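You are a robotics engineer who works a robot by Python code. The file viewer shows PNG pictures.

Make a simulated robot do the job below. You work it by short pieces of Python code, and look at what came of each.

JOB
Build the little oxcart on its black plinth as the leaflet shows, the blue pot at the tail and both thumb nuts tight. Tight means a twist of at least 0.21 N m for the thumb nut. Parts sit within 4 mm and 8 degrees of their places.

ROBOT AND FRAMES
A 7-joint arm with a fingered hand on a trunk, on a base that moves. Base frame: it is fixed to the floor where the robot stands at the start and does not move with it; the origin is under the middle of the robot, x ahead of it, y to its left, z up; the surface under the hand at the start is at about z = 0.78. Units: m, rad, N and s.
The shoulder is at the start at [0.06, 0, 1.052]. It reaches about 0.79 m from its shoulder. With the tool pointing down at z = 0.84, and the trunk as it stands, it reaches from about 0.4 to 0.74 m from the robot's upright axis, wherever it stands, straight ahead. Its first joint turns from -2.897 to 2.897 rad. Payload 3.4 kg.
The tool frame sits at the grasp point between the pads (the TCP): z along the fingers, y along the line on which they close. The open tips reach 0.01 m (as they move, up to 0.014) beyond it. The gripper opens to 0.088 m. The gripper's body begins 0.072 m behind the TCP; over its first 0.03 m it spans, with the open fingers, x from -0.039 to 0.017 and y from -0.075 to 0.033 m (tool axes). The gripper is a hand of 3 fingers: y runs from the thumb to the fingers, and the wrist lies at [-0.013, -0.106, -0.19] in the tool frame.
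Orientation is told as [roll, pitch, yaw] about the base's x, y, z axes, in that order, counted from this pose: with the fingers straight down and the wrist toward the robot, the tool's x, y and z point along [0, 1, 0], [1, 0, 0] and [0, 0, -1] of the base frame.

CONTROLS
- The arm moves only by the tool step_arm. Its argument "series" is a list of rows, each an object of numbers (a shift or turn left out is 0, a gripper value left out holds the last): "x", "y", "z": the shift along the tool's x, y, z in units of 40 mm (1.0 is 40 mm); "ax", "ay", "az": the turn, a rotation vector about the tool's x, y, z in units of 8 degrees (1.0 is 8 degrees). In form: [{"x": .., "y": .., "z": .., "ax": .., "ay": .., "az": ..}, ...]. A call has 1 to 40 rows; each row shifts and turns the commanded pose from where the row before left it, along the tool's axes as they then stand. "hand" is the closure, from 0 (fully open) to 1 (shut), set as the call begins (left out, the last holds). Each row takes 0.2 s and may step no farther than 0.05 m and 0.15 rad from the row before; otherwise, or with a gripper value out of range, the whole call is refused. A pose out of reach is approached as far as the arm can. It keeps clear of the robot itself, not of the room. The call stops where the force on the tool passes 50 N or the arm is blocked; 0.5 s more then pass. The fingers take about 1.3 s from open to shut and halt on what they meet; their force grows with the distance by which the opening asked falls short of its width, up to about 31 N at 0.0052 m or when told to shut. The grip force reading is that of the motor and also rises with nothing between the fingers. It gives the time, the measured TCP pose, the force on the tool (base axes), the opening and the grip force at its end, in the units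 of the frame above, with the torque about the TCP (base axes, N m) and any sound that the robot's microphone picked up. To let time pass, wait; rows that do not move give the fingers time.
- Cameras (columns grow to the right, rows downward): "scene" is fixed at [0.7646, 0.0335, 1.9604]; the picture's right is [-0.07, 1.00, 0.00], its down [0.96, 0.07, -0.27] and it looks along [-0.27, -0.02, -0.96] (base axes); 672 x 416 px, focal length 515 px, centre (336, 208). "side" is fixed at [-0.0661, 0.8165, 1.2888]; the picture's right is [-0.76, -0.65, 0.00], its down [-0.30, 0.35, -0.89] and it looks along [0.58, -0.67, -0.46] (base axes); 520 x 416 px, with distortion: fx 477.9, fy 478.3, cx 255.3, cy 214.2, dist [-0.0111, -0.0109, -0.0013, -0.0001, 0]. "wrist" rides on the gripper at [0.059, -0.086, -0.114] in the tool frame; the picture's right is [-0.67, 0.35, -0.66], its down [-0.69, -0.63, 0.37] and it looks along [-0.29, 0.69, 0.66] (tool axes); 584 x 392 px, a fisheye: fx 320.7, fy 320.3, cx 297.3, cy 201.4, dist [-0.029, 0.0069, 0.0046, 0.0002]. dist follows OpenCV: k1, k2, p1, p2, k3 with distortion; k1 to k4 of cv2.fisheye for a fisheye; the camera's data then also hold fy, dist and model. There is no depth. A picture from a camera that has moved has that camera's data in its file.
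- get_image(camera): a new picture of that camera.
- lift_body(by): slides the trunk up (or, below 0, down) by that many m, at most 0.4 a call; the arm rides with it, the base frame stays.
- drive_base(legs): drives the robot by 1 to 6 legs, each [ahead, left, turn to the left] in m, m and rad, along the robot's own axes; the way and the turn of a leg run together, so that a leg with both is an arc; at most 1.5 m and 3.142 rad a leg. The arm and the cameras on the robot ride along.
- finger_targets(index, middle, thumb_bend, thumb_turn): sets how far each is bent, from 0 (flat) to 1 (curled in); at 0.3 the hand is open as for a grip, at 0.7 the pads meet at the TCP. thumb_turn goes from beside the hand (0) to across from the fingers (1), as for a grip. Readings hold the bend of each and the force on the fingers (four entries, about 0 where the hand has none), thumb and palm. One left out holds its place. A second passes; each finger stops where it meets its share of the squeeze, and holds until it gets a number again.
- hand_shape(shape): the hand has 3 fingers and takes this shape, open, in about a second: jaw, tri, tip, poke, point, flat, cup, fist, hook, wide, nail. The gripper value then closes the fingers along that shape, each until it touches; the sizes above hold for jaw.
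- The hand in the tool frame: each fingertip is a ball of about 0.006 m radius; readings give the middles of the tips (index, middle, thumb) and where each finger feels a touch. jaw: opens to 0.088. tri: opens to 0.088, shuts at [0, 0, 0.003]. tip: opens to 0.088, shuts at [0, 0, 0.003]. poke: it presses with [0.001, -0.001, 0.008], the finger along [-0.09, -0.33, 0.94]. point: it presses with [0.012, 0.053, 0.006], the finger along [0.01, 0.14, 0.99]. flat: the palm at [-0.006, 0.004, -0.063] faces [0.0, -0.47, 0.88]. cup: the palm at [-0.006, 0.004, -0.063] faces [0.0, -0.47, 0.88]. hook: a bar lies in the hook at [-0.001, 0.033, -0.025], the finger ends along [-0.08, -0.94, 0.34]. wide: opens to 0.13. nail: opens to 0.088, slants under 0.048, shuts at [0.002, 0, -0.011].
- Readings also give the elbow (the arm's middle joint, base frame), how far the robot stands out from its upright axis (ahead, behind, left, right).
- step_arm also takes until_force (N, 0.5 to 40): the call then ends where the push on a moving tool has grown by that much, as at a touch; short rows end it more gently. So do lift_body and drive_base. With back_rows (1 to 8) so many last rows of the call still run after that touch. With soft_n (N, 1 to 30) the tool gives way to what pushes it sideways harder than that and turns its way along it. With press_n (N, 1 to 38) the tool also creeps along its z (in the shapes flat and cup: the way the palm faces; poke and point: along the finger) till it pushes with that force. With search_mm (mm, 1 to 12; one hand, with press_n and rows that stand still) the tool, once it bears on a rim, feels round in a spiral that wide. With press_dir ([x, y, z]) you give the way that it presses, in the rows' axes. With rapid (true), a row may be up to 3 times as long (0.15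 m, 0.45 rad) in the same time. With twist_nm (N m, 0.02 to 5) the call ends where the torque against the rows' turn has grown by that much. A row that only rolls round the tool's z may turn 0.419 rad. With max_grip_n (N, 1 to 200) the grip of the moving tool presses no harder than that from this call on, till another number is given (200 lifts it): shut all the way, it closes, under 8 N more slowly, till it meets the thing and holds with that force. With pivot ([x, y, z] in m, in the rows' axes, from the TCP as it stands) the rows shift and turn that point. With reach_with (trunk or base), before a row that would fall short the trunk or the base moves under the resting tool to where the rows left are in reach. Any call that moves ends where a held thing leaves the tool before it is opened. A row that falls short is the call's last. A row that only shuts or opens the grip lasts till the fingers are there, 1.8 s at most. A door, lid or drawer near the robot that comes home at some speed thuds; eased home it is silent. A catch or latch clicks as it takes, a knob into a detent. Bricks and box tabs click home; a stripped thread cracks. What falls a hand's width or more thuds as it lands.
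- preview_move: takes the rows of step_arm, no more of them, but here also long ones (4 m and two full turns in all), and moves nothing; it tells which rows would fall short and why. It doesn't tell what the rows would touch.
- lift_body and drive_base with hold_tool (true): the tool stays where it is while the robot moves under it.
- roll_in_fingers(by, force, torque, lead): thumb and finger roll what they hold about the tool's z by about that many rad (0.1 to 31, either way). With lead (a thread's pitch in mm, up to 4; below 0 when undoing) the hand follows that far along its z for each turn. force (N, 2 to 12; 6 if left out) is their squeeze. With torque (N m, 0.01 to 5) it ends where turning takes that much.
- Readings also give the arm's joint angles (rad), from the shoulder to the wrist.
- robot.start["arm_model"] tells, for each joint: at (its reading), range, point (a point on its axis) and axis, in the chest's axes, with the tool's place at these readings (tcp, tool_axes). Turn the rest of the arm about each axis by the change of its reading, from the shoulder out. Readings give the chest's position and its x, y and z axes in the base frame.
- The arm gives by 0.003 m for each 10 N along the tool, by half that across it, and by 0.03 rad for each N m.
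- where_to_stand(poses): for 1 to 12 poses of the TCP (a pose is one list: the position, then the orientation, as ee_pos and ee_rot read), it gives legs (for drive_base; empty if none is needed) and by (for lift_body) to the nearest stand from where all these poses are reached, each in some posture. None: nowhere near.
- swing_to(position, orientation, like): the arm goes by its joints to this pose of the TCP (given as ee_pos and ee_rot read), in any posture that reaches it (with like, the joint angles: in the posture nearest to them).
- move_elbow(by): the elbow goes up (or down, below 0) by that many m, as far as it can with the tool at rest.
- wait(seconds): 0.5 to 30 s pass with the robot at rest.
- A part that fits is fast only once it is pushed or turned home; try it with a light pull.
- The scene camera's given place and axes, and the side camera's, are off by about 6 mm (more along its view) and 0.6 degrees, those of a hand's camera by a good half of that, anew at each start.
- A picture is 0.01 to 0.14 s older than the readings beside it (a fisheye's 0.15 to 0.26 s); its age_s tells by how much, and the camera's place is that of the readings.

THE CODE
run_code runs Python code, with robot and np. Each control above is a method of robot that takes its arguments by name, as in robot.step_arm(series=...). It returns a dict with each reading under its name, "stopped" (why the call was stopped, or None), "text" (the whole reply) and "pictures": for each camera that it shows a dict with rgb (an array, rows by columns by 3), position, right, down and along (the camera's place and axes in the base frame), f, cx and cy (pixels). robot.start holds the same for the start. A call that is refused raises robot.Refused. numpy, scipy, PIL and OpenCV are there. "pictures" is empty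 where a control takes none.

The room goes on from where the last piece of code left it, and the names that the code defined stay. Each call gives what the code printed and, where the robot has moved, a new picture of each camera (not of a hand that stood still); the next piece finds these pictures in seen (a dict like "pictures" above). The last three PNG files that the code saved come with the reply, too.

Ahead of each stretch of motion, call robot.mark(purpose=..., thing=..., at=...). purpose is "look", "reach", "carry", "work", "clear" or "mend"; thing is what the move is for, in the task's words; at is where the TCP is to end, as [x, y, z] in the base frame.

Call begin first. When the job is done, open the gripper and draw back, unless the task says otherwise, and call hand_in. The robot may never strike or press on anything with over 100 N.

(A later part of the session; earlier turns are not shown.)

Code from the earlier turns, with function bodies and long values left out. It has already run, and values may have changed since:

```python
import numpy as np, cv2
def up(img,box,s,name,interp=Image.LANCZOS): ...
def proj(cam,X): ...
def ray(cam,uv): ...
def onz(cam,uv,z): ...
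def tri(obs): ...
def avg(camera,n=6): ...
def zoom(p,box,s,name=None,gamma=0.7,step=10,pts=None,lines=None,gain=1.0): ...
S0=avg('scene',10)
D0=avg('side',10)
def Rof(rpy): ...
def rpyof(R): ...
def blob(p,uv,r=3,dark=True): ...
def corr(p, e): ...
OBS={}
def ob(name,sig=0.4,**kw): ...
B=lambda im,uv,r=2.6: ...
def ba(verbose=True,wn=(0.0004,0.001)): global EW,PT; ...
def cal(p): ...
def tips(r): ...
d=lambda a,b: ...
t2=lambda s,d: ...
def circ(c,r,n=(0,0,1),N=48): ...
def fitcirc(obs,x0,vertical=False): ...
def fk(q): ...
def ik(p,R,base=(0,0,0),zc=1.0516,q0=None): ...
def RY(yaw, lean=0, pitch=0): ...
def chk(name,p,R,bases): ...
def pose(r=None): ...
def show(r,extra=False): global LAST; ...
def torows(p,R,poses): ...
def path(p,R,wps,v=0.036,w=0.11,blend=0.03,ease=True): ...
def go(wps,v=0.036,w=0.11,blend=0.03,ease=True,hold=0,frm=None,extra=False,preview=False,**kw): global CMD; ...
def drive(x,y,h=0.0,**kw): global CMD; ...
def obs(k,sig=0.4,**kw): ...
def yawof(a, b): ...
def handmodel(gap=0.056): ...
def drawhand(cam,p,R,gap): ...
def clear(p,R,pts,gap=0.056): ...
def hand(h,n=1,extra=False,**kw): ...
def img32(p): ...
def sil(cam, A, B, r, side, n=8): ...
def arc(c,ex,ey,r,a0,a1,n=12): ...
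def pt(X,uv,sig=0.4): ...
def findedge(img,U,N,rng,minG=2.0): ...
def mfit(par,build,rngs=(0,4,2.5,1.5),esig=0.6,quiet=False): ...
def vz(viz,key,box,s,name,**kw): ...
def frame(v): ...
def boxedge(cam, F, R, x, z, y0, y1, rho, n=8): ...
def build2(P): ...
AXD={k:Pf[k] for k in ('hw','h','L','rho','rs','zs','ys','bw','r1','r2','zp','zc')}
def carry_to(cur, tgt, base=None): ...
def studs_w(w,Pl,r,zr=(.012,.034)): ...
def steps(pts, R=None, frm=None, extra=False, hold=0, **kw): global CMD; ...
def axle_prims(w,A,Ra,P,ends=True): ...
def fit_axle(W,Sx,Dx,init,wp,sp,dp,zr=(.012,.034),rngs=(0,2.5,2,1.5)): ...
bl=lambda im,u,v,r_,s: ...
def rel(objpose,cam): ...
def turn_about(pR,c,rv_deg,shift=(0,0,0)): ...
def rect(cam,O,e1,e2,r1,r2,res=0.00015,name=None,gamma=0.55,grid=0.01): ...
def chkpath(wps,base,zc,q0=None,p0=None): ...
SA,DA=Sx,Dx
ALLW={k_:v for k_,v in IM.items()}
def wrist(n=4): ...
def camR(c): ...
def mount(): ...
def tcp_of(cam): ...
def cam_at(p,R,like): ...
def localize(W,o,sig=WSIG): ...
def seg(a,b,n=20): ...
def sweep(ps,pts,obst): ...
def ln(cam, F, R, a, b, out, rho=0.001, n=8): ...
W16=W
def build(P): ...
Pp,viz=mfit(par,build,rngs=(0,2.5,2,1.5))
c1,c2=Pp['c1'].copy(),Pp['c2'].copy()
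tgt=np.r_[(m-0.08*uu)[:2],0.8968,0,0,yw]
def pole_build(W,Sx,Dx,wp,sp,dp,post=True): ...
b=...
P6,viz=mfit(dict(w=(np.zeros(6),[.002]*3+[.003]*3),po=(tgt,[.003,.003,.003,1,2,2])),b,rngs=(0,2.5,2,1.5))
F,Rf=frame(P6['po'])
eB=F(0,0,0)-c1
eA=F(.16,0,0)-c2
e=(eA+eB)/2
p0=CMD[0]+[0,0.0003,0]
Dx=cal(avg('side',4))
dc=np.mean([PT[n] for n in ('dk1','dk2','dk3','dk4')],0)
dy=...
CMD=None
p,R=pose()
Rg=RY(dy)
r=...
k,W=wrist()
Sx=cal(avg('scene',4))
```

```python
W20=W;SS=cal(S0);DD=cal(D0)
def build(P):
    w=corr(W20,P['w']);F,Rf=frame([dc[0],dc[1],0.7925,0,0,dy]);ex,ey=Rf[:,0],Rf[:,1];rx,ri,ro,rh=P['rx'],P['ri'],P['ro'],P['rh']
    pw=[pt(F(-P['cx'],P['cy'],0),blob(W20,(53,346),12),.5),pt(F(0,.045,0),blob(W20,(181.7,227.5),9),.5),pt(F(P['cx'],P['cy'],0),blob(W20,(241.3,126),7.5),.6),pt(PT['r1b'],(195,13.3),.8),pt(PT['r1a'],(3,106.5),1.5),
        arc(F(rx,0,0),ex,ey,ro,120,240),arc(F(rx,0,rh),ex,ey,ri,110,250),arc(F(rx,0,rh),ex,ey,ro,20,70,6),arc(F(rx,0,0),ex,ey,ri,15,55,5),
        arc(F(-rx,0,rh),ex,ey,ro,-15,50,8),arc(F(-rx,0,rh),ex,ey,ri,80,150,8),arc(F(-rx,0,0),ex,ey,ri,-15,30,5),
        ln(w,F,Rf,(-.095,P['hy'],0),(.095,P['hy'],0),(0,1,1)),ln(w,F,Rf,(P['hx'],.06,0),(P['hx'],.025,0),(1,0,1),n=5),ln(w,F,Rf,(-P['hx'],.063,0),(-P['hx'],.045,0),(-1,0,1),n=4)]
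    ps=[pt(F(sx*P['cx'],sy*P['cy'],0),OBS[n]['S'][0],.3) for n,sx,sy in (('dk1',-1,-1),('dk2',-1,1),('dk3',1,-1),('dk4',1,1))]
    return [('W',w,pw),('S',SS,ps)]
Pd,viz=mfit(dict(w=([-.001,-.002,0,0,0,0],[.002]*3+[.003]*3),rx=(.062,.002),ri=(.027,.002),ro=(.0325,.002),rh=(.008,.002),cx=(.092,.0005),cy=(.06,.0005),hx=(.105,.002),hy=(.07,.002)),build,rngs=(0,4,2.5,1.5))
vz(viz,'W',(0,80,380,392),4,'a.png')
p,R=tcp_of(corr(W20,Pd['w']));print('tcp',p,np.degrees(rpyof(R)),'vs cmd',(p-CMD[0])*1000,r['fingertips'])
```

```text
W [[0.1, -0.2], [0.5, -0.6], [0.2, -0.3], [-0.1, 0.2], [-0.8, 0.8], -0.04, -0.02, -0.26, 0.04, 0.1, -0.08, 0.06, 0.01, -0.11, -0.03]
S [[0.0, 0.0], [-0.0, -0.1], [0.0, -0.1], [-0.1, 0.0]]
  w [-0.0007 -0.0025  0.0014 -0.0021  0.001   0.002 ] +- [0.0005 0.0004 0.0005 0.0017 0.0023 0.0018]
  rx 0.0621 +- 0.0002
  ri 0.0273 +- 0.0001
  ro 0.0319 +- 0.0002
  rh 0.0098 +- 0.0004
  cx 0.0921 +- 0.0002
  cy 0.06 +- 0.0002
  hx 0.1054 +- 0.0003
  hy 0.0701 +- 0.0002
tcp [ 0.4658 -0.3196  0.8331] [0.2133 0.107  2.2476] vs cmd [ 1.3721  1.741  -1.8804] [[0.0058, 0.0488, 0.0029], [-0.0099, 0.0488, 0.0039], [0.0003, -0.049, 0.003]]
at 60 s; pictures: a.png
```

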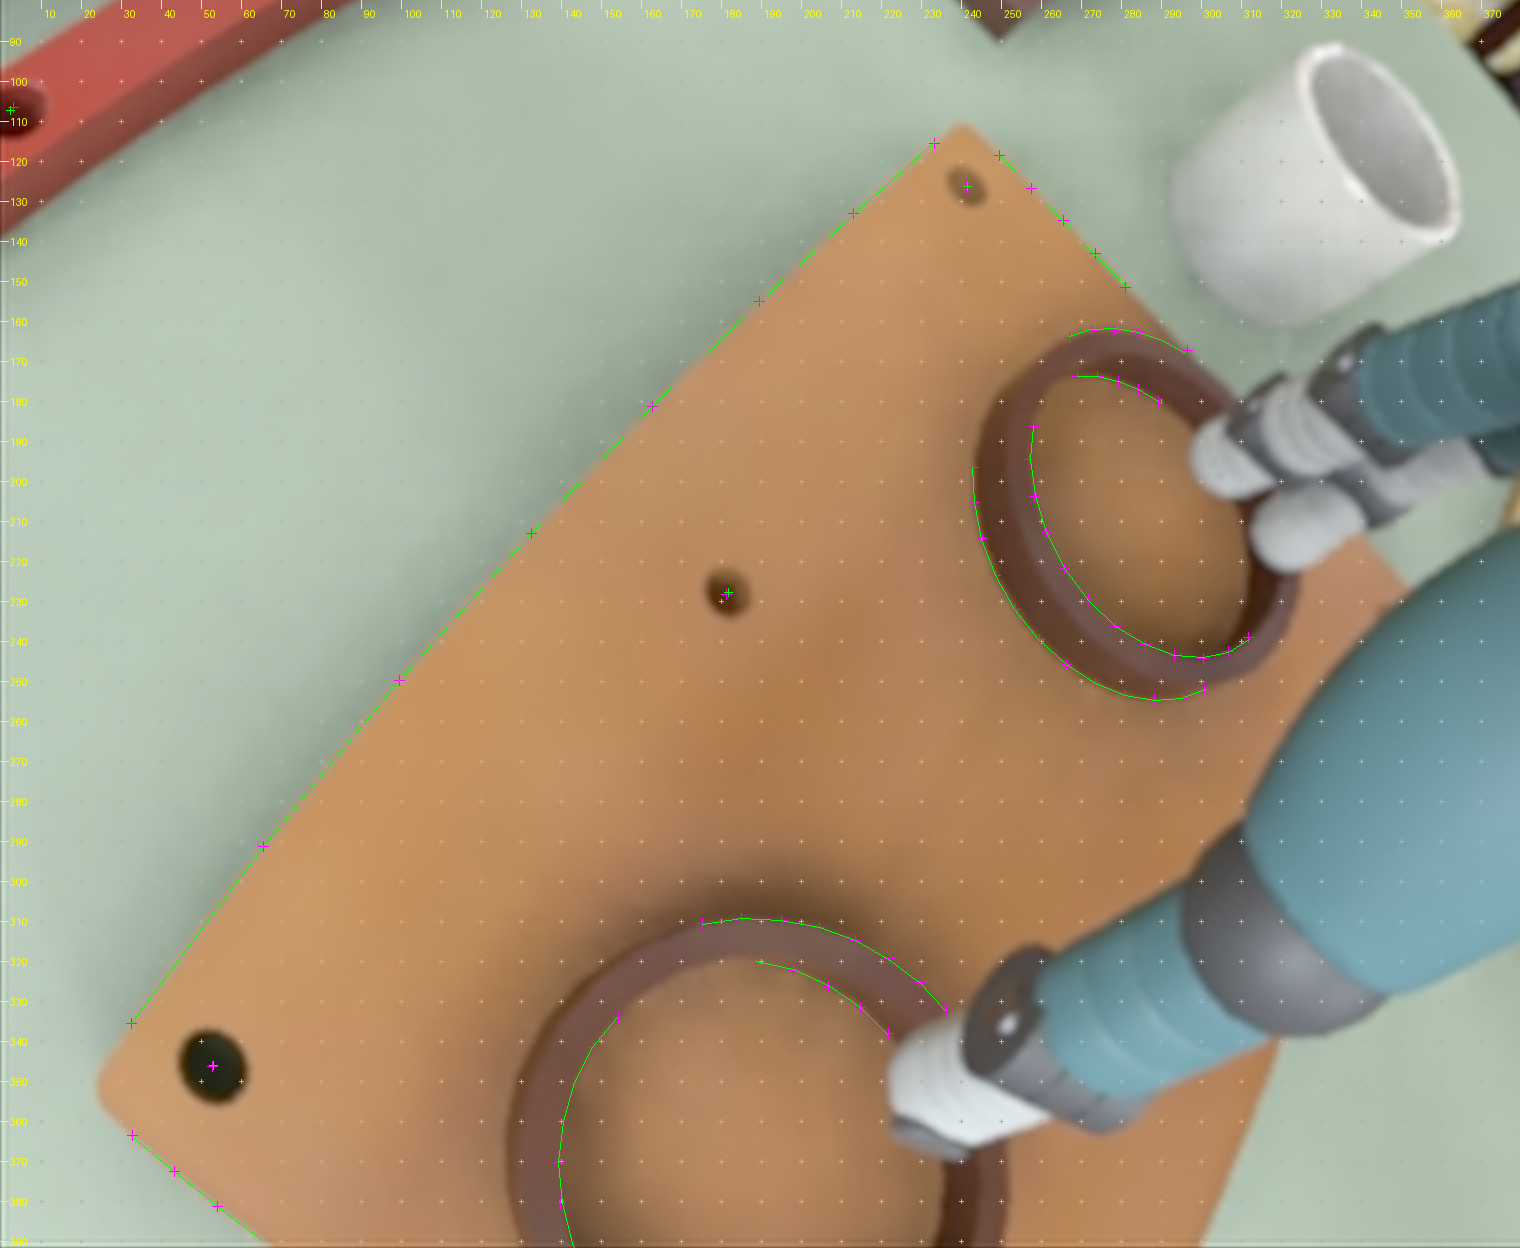

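```python
p0=CMD[0]+[-0.0014,-0.0007,0]
r=go([(np.r_[p0[:2],0.812],Rg)],v=0.015,ease=False)
r=steps([np.r_[p0[:2],z] for z in (0.809,0.8065,0.8045,0.803)],until_force=2.5,hold=2)
if r['stopped']: CMD=(np.r_[p0[:2],pose()[0][2]+0.001],Rg)
r=hand(1.0);print(r['fingertips'],r.get('touch'),r['finger forces'])
k,W=wrist();print(k)
zoom(W,(0,0,480,392),3.2,'a.png',gamma=0.6)
```

```text
t 61.1 stop None pos [0.4642, -0.3233, 0.8129] rpy [0.29 0.11 2.41] F [0.7, 0.6, -0.3] T [0.04, 0.0, -0.01] gap 0.081 grip 0.0 q [ 0.59  0.89 -0.58  1.29  1.23  1.02 -1.63]
  rows 2 err mm [ 1.2 -1.3  0.9] deg [0.28 0.13 0.08]
t 62.8 stop stopped in row 6: the force on the tool changed by as much as was asked; the commanded pose now lies on the row's line, as far along as the tool got pos [0.4638, -0.3227, 0.804] rpy [0.29 0.06 2.41] F [0.2, -1.1, -0.8] T [0.01, 0.0, -0.03] gap 0.0796 grip 0.0 q [ 0.59  0.9  -0.56  1.29  1.24  1.01 -1.64]
  err mm [ 0.8 -0.7  1. ] ff [0.1, 0.0, 0.1, 0.0, 0.0, 0.1] meanF [-0.15, -0.45, 2.28]
t 64.1 stop None pos [0.4641, -0.3219, 0.8043] rpy [0.29 0.06 2.41] F [-0.2, 0.9, 0.7] T [-0.01, -0.02, 0.01] gap 0.0635 grip 31.2 q [ 0.59  0.9  -0.56  1.3   1.24  1.01 -1.64]
[[0.0042, 0.0373, 0.0039], [-0.0091, 0.0388, 0.0038], [0.0002, -0.0378, 0.0032]] [[0.0052, 0.0352, 0.0039], [-0.0101, 0.0367, 0.0041], [-0.0005, -0.0339, 0.0033]] [18.1, 8.8, 0.1, 0.1, 27.9, 0.0]
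W21
at 64 s; pictures: scene, wrist, side, a.png
```

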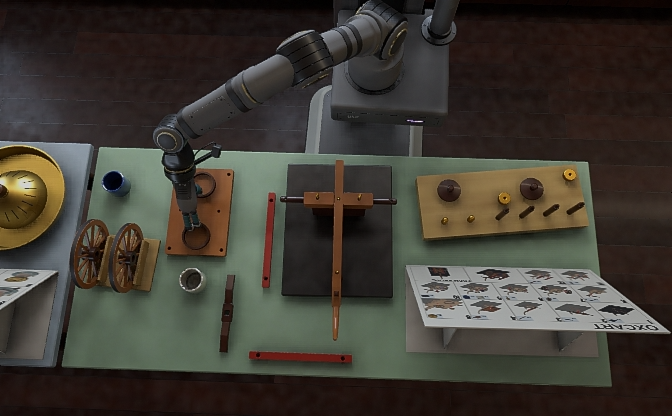

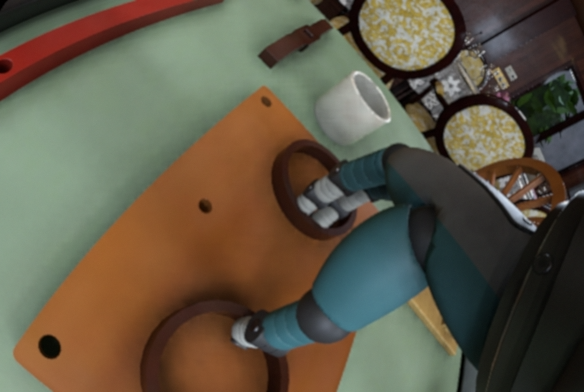

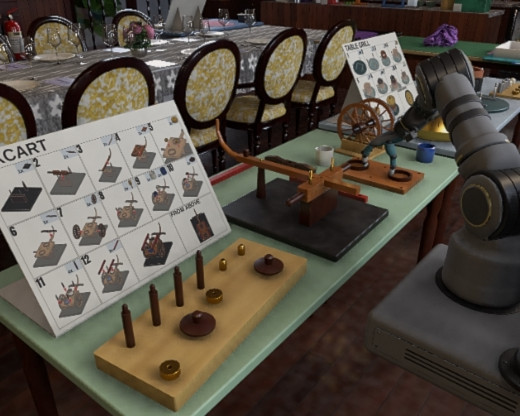

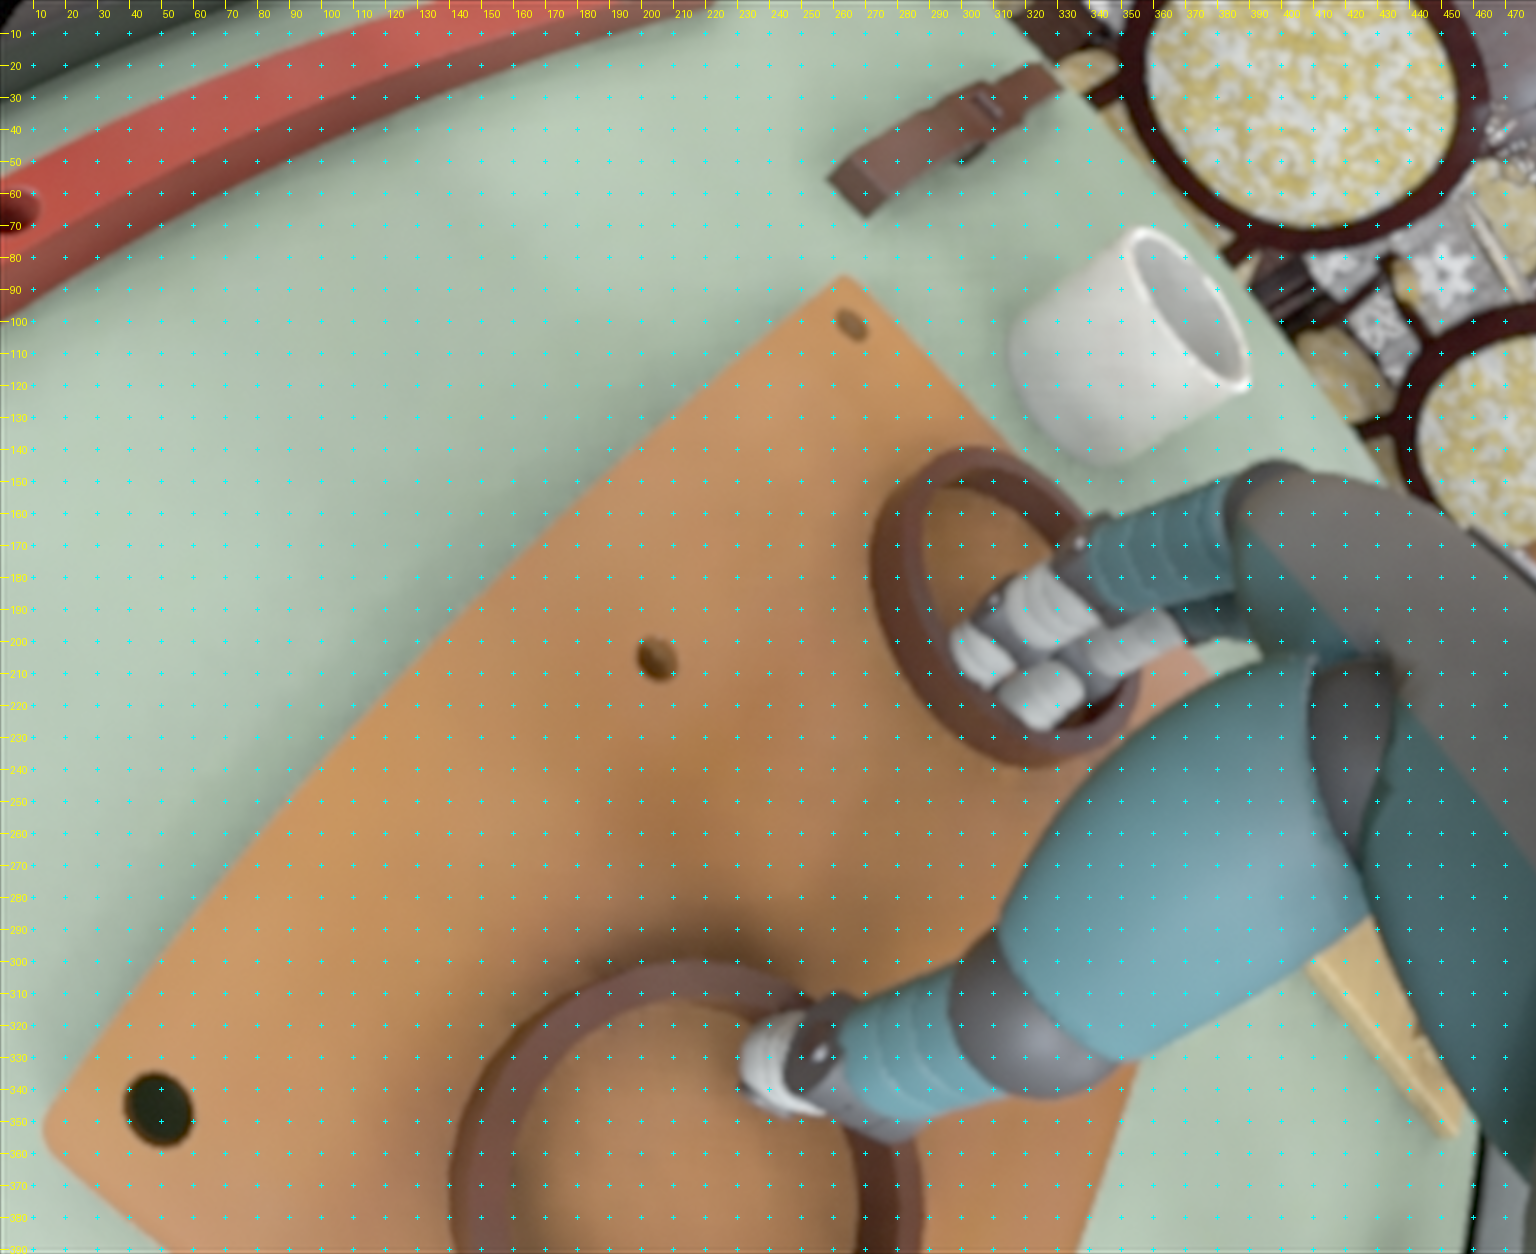

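```python
robot.mark(purpose='carry',thing='deck',at=[0.4402,0.005,0.915])
p0=CMD[0]
r=go([(p0+[0,0,0.03],Rg)],v=0.012);print(r['fingertips'],r.get('touch'),r['finger forces'])
k,W=wrist();print(k)
for im in (cal(ALLW['W21']),W):
    print(blob(im,(49.3,346.3),15),blob(im,(205,205.3),10),blob(im,(266,101),7.5))
zoom(W,(0,60,400,392),3.2,'a.png',gamma=0.6)
```

```text
t 66.3 stop None pos [0.4642, -0.3215, 0.832] rpy [0.29 0.11 2.41] F [-0.9, -0.5, -3.0] T [-0.01, -0.02, 0.04] gap 0.0618 grip 31.0 q [ 0.58  0.85 -0.59  1.28  1.19  1.05 -1.58]
  rows 5 err mm [ 1.2  0.5 -3. ] deg [0.28 0.13 0.08]
[[0.0034, 0.0383, 0.0033], [-0.0091, 0.0388, 0.0038], [0.0002, -0.0378, 0.0032]] [[0.0044, 0.0355, 0.0025], [-0.0105, 0.0362, 0.0033], [-0.0009, -0.0343, 0.0033]] [20.9, 9.2, 0.0, 0.0, 29.9, 0.1]
W22
(np.float64(49.26), np.float64(346.33)) (np.float64(204.28), np.float64(206.43)) (np.float64(265.73), np.float64(101.4))
(np.float64(47.34), np.float64(347.2)) (np.float64(206.72), np.float64(204.81)) (np.float64(267.93), np.float64(101.9))
at 66 s; pictures: scene, wrist, side, a.png
```

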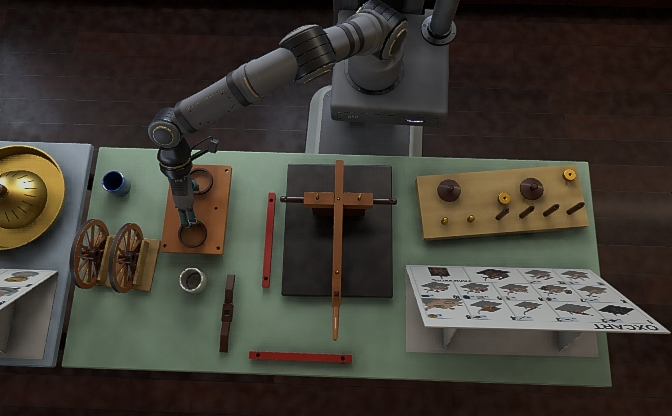

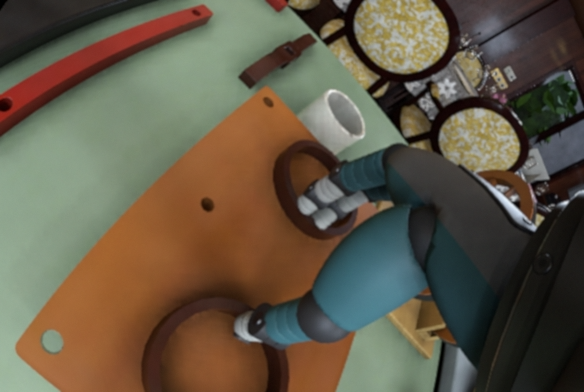

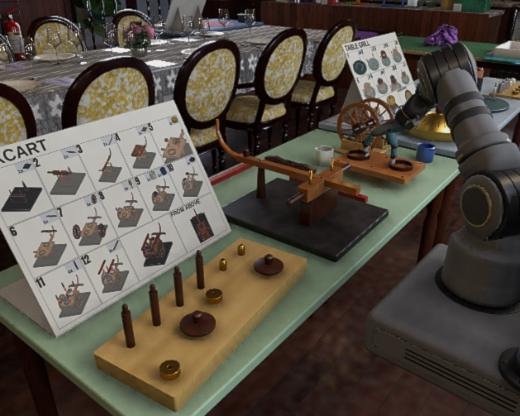

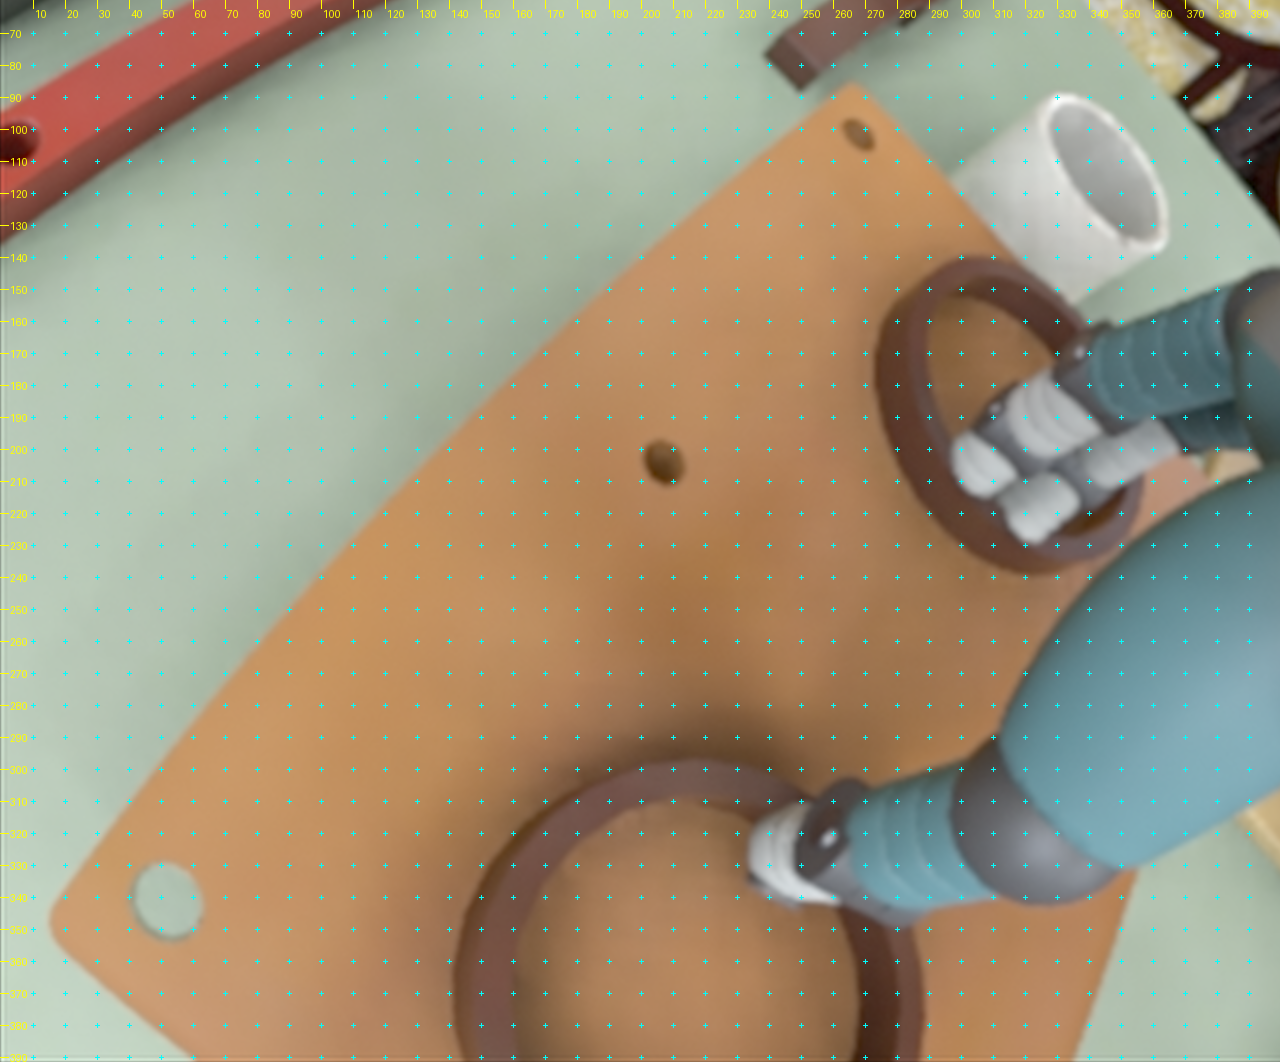

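```python
Pl,Rp=frame(np.r_[Pp['pl'][:3],0,0,Pp['pl'][3]]);PL=Pp['pl'].copy();CY=float(PL[3])
hov=Pl(0,0.0,0);hov[2]=0.949;Rh=RY(CY);p0=CMD[0]
r=go([(np.r_[p0[:2],0.90],Rg),((0.46,-0.25,0.968),Rg),(hov+[0,-0.02,0.018],Rh),(hov,Rh)],v=0.028,blend=0.025,hold=1);print(r['fingertips'],r['finger forces'])
k,W=wrist();Sx=cal(avg('scene',6));Dx=cal(avg('side',6));print(k)
zoom(W,(0,0,480,392),3.2,'a.png',gamma=0.6)
zoom(Sx,(285,130,395,250),10,'b.png',gamma=0.6)
zoom(Dx,(245,115,405,220),9.5,'c.png',gamma=0.6)
```

```text
t 70.8 stop None pos [0.4414, 0.0046, 0.9484] rpy [ 0.46 -0.11  3.27] F [0.4, -0.2, -2.5] T [0.0, 0.0, 0.01] gap 0.0536 grip 31.2 q [-0.13 -0.22 -0.38  2.19  0.22  0.55 -0.48]
  rows 18 err mm [ 1.   0.  -0.6] deg [ 0.46 -0.09  0.14]
[[0.0034, 0.0383, 0.0033], [-0.0098, 0.0392, 0.0031], [0.0002, -0.0378, 0.0032]] [21.1, 9.9, 0.0, 0.0, 30.2, 0.0]
W23
at 71 s; pictures: scene, wrist, side, a.png, b.png, c.png
```

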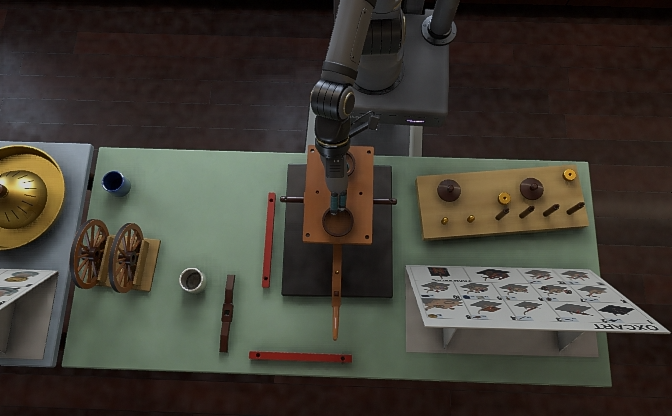

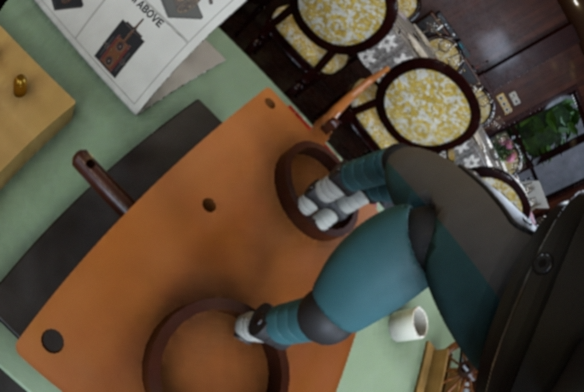

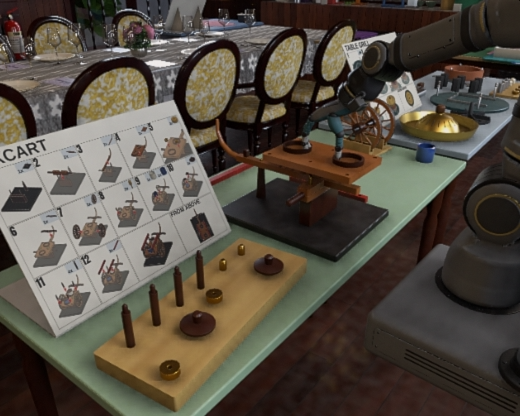

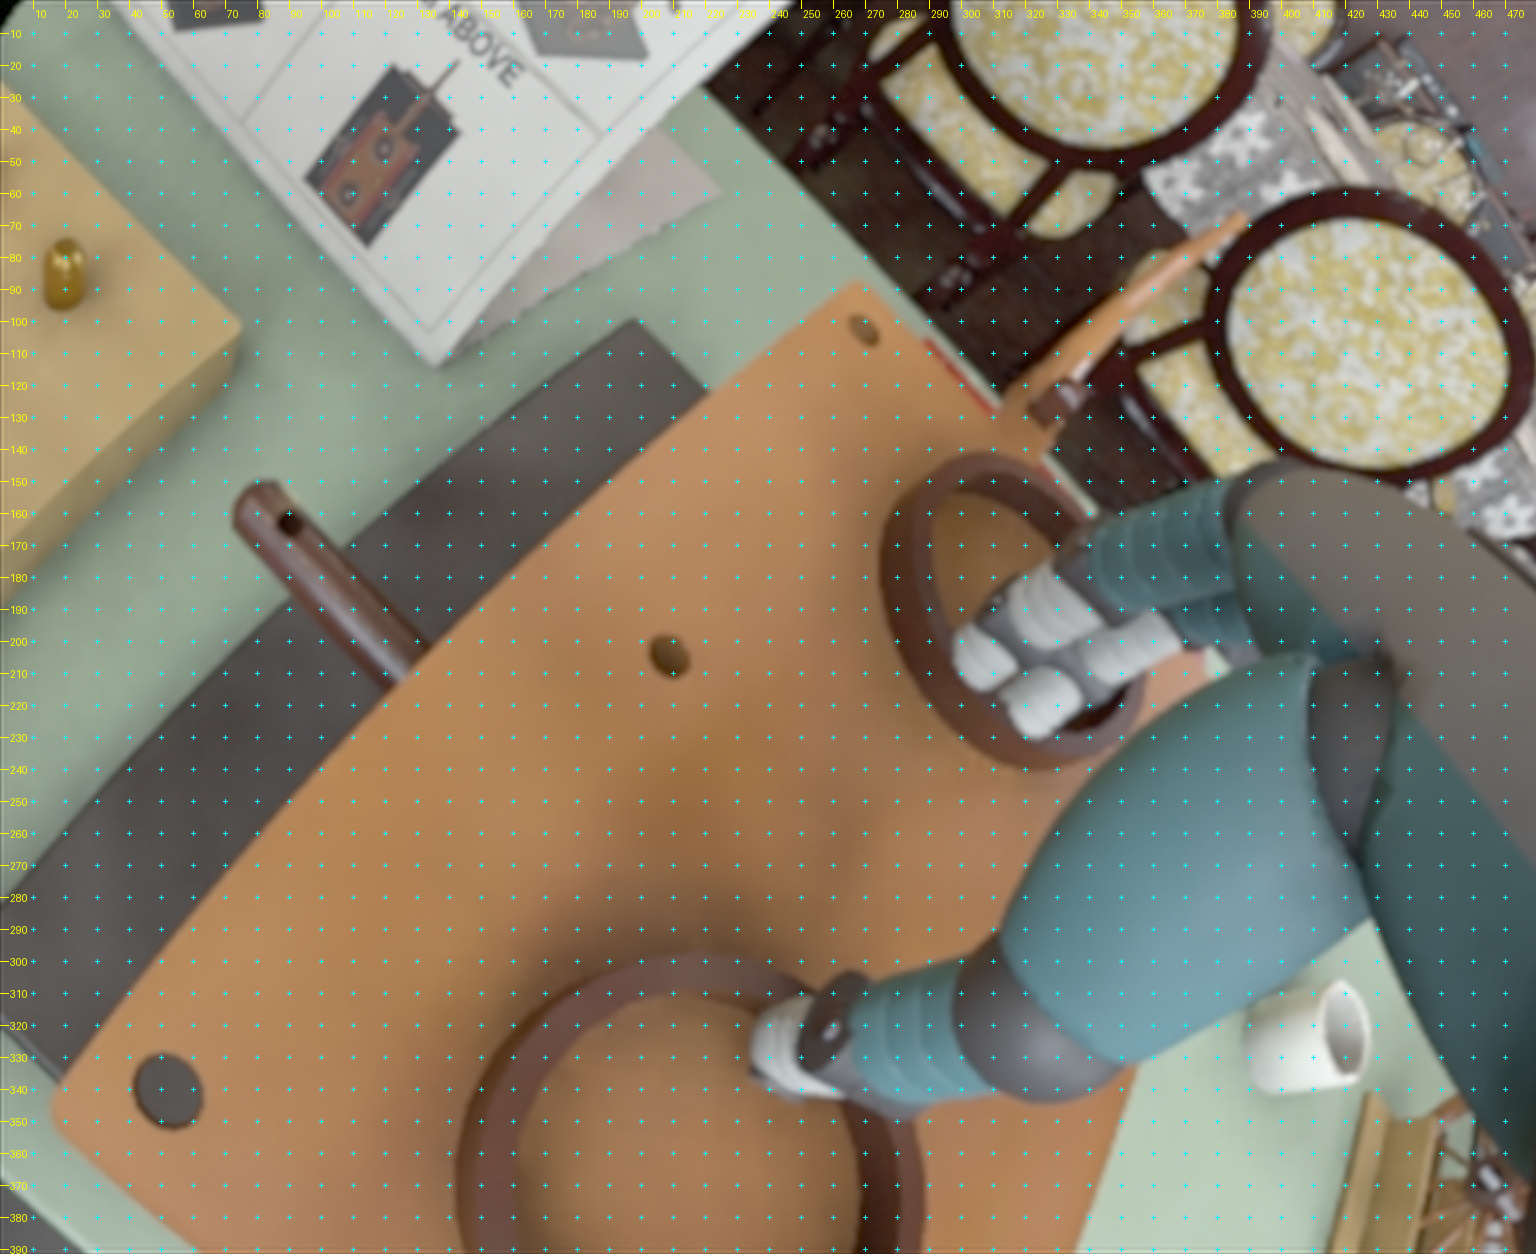

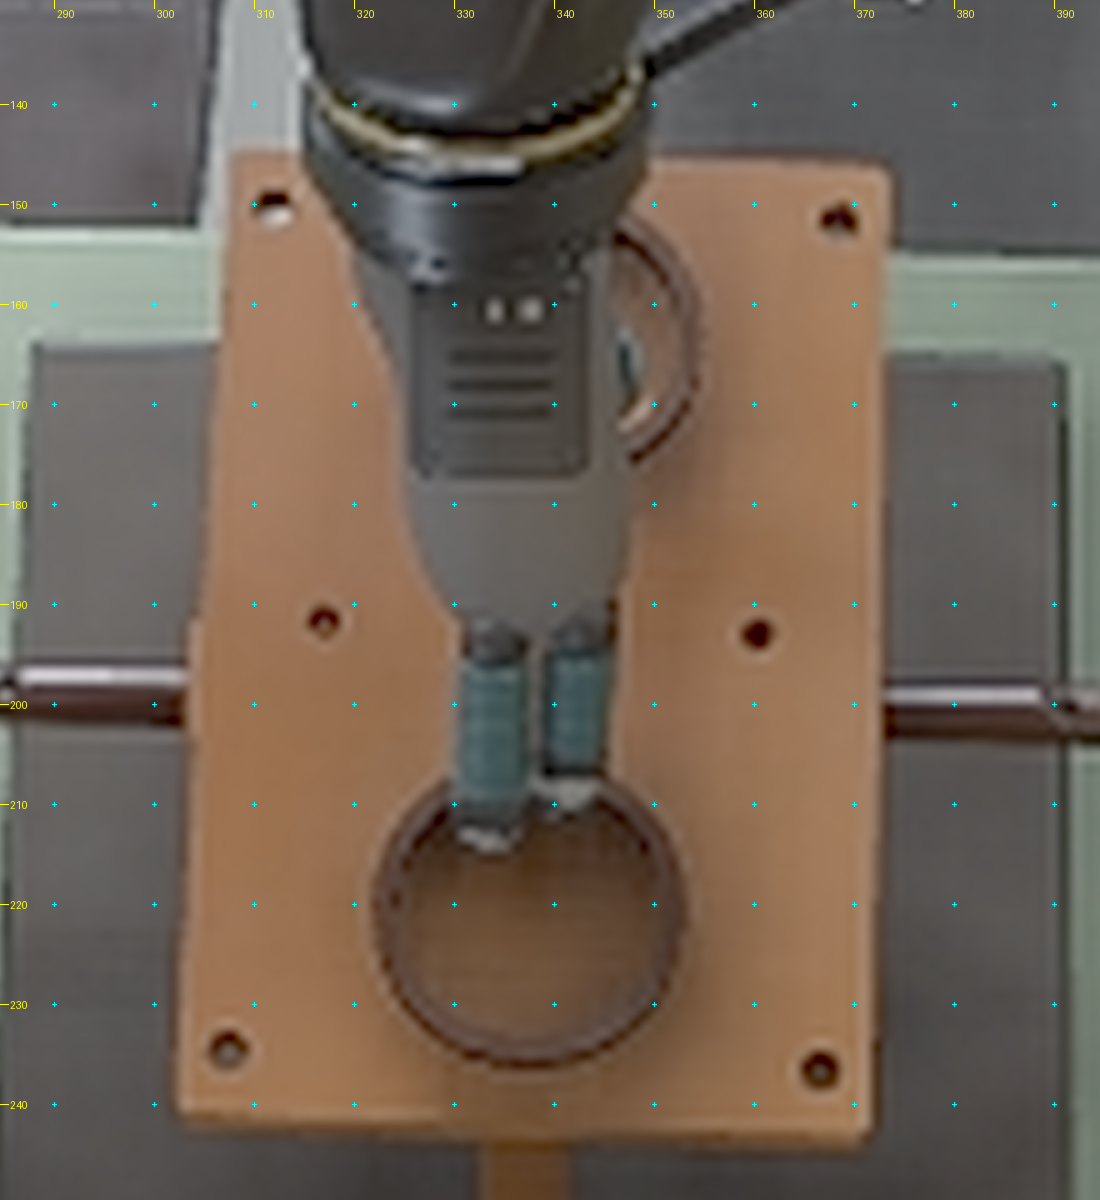

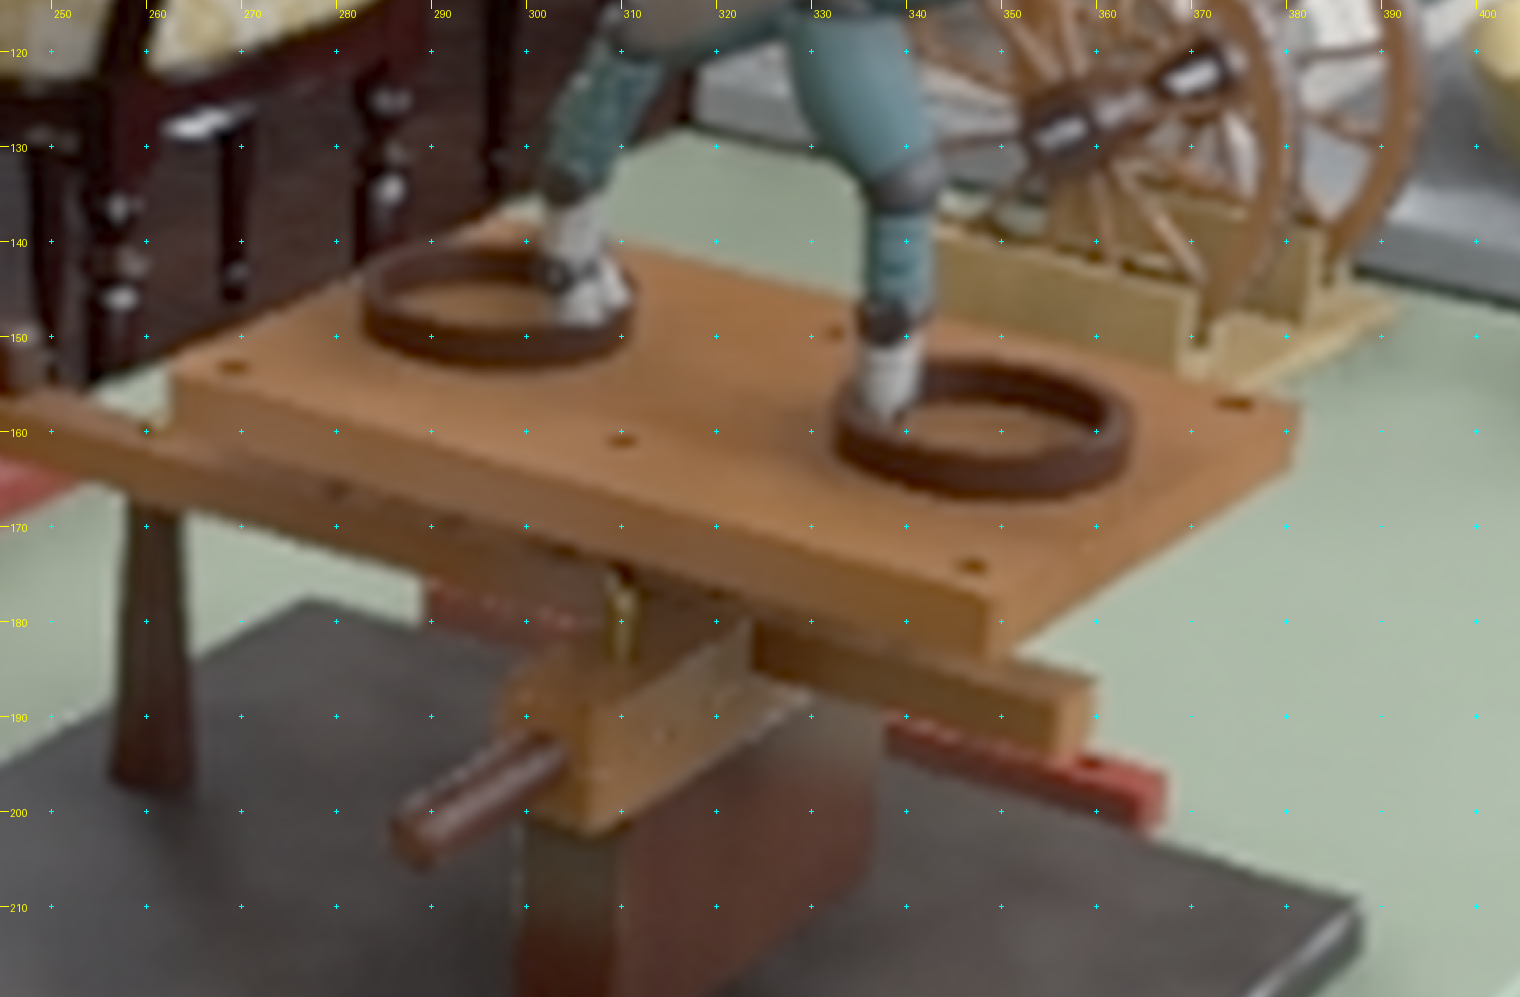

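```python
W23=W;W16c=corr(W16,Pp['w']);W12=cal(ALLW['W12'])
def build(P):
    A,Ra=frame(np.r_[P['ax'][:3],0,0,P['ax'][3]]);D_=AXD;hw,h,L,rho,rs,zs=[D_[n] for n in ('hw','h','L','rho','rs','zs')];w=W16c
    pw=[ln(w,A,Ra,(-hw,-.07,h),(-hw,-.015,h),(-1,0,1),rho),ln(w,A,Ra,(-hw,.025,h),(-hw,.065,h),(-1,0,1),rho),ln(w,A,Ra,(.008,-L,h),(-.008,-L,h),(0,-1,1),rho,4),ln(w,A,Ra,(hw,.04,h),(hw,.068,h),(1,0,1),rho,4),pt(A(0,.1151,zs+rs*.95),(233.5,81.7),1),pt(A(0,0,.0252),(127.3,160.5),1)]
    w=corr(W12,P['w']);Z=np.array([0,0,1.])
    p2=[ln(w,A,Ra,(-hw,.07,0),(-hw,-.06,0),(-1,0,-1),rho),ln(w,A,Ra,(hw,.07,h),(hw,.05,h),(1,0,1),rho,4),ln(w,A,Ra,(hw,-.015,h),(hw,-.055,h),(1,0,1),rho,5),ln(w,A,Ra,(.008,-L,h),(-.008,-L,h),(0,-1,1),rho,4),pt(A(0,.1151,zs+rs*.95),(101.2,218.3),.7),
        sil(w,A(0,.1,zs),A(0,.12,zs),rs,Ra@[1,0,0],4),pt(Pl(0,.045,.0566),(198,287.3),.8),pt(Pl(0,-.045,.0566),(282.5,359),1),pt(c2,(299.5,191.3),.8),pt(PT['pl4'],(302,256.3),1)]+[sil(w,c2-Z*.025,c2-Z*.085,(Pp['ra'],Pp['rb']),s,6) for s in (1,-1)]
    s=SA;ps=[sil(s,A(0,y*.08,zs),A(0,y*.102,zs),rs,sd,5) for y in (1,-1) for sd in (1,-1)]+[ln(s,A,Ra,(.008,y*L,h),(-.008,y*L,h),(0,y,1),rho,4) for y in (1,-1)]+[pt(A(0,0,.0252),(337.85,198.3),.4)]
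    return [('W16',W16c,pw),('W12',w,p2),('S',s,ps)]
Pa,viz=mfit(dict(ax=([0.4396,0.0038,0.8618,3.1],[.001,.001,.001,.5]),w=([-.001,-.002,0,0,0,0],[.002]*3+[.003]*3)),build,rngs=(0,2.5,2,1.5))
AXP=np.r_[Pa['ax'][:3],0,0,Pa['ax'][3]]
def spindle(w,y=1,y0=.09,y1=.12,n=6):
    A,Ra=frame(AXP);return [sil(w,A(0,y*y0,AXD['zs']),A(0,y*y1,AXD['zs']),AXD['rs'],s,n) for s in (1,-1)]
def deck_build(W,Sx,Dx,wp,sp,dp):
  def build(P):
    w=corr(W,P['w']);F,Rf=frame(P['dk']);ex,ey=Rf[:,0],Rf[:,1];rx,ri,ro,rh,cx,cy,hx,hy=[Pd[n] for n in ('rx','ri','ro','rh','cx','cy','hx','hy')];A,Ra=frame(AXP)
    X={'1':F(-cx,-cy,0),'2':F(-cx,cy,0),'3':F(cx,-cy,0),'4':F(cx,cy,0),'L':F(0,.045,0),'R':F(0,-.045,0),'sp':A(0,.1151,AXD['zs']+AXD['rs']*.95),**{n:PT[n] for n in ('pl3','leaf','bd2')}}
    mk=lambda o:[pt(X[n],v[:2],v[2]) for n,v in o.items()]
    pw=mk(wp)+[arc(F(rx,0,0),ex,ey,ro,120,240),arc(F(rx,0,rh),ex,ey,ro,20,70,6),arc(F(-rx,0,rh),ex,ey,ro,10,50,8),arc(F(-rx,0,rh),ex,ey,ri,80,150,8),
        ln(w,F,Rf,(-.095,hy,0),(.095,hy,0),(0,1,1),n=12),ln(w,F,Rf,(hx,.064,0),(hx,.05,0),(1,0,1),n=3),ln(w,F,Rf,(-hx,.063,0),(-hx,.05,0),(-1,0,1),n=4)]+spindle(w,1,.1,.12)
    ps=mk(sp)+[ln(Sx,F,Rf,(.03,s*hy,0),(.095,s*hy,0),(0,s,1)) for s in (1,-1)]+[ln(Sx,F,Rf,(-.06,s*hy,0),(-.02,s*hy,0),(0,s,1),n=5) for s in (1,-1)]
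    return [('W',w,pw),('S',Sx,ps),('D',Dx,mk(dp))]
  return build
b=deck_build(W,Sx,Dx,{'2':bl(W,52.3,340.5,15,.5),'L':bl(W,209,204.7,10,.6),'4':bl(W,269.8,102.7,7.5,.6),'sp':(90.2,162.8,.7),'pl3':(198,99,1),'leaf':(135.5,115,1),'bd2':(75.7,101,1)},
  {'2':bl(Sx,368.5,151.6,3,.3),'3':(307.4,234.4,.3),'4':(366.6,236.5,.3),'L':bl(Sx,360.4,193,2.6,.25),'R':(317,191.6,.3),'1':(312,150.2,.5)},{'1':(374.6,157.1,.4),'2':(346.8,174.2,.4),'4':(269.1,153.3,.4),'L':(310.1,161,.4),'R':(332.6,149.5,.5)})
P7,viz=mfit(dict(w=(np.zeros(6),[.002]*3+[.003]*3),dk=([0.441,0.005,0.938,0,0,3],[.004,.004,.004,3,3,3])),b,rngs=(0,2.5,2,1.5))
F,Rf=frame(P7['dk'])
for y in (.045,-.045): print((F(0,y,-.0125)-Pl(0,y,.0566))*1000)
```

```text
W16 [-0.21, -0.02, -0.42, 0.98, [1.0, -0.0], [-0.4, 2.0]]
W12 [0.54, -0.82, -0.81, 0.47, [0.1, -0.6], -0.14, [-0.7, -0.1], [-0.1, -0.2], [-1.3, -0.4], [-0.2, -0.7], -0.12, 0.05]
S [-0.19, 0.65, -0.63, -0.41, 0.67, 0.34, [-0.4, 0.1]]
  ax [0.4401 0.0029 0.8613 2.8638] +- [0.0001 0.0001 0.0004 0.0772]
  w [-0.0013 -0.0014  0.0007  0.0005  0.0025 -0.0026] +- [0.0007 0.0006 0.0005 0.0018 0.0023 0.002 ]
W [[0.1, -0.3], [0.4, -0.7], [0.1, -0.7], [0.5, 1.0], [-0.8, 0.1], [-0.3, 0.2], [-0.2, 1.9], 0.02, -0.07, 0.01, -0.3, -0.16, 0.02, -0.3, -0.46, 0.11]
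S [[-0.2, 0.2], [-0.1, 0.3], [-0.1, 0.1], [-0.1, -0.1], [-0.2, 0.0], [-0.2, -0.1], -0.01, 0.04, 0.0, -0.15]
D [[-0.2, -0.1], [-0.3, -0.1], [0.1, -0.3], [-0.3, -0.1], [-0.4, -0.1]]
  w [-0.002  -0.0026 -0.0014 -0.0017  0.0021  0.0018] +- [0.0004 0.0004 0.0003 0.002  0.0022 0.0019]
  dk [ 0.4423  0.0051  0.9384  0.5704 -0.0859  2.2819] +- [0.0002 0.0002 0.0003 0.2445 0.147  0.0981]
[2.6074 0.6532 7.9749]
[1.2782 0.5949 7.0789]
at 71 s; pictures: none, as the robot has not moved
```

```python
tgt=np.r_[PL[:2]+[0,-0.0002],0.9332,0,0,CY]
r=go([carry_to(P7['dk'],tgt)],v=0.003,w=0.012,hold=2)
k,W=wrist();Sx=cal(avg('scene',6));Dx=cal(avg('side',6));print(k)
zoom(W,(0,60,400,392),3.2,'a.png',gamma=0.6)
zoom(Sx,(285,130,395,250),10,'b.png',gamma=0.6)
zoom(Dx,(245,115,405,220),9.5,'c.png',gamma=0.6)
```

```text
t 72.1 stop None pos [0.4398, 0.0033, 0.9433] rpy [-0.06 -0.06  4.24] F [-0.3, -0.6, -2.0] T [0.04, -0.01, -0.01] gap 0.0536 grip 30.7 q [-0.14 -0.22 -0.39  2.21  0.24  0.53 -0.52]
  rows 6 err mm [ 1.3 -0.6 -0.5] deg [ 0.52 -0.11  0.26]
W24
at 72 s; pictures: scene, wrist, side, a.png, b.png, c.png
```

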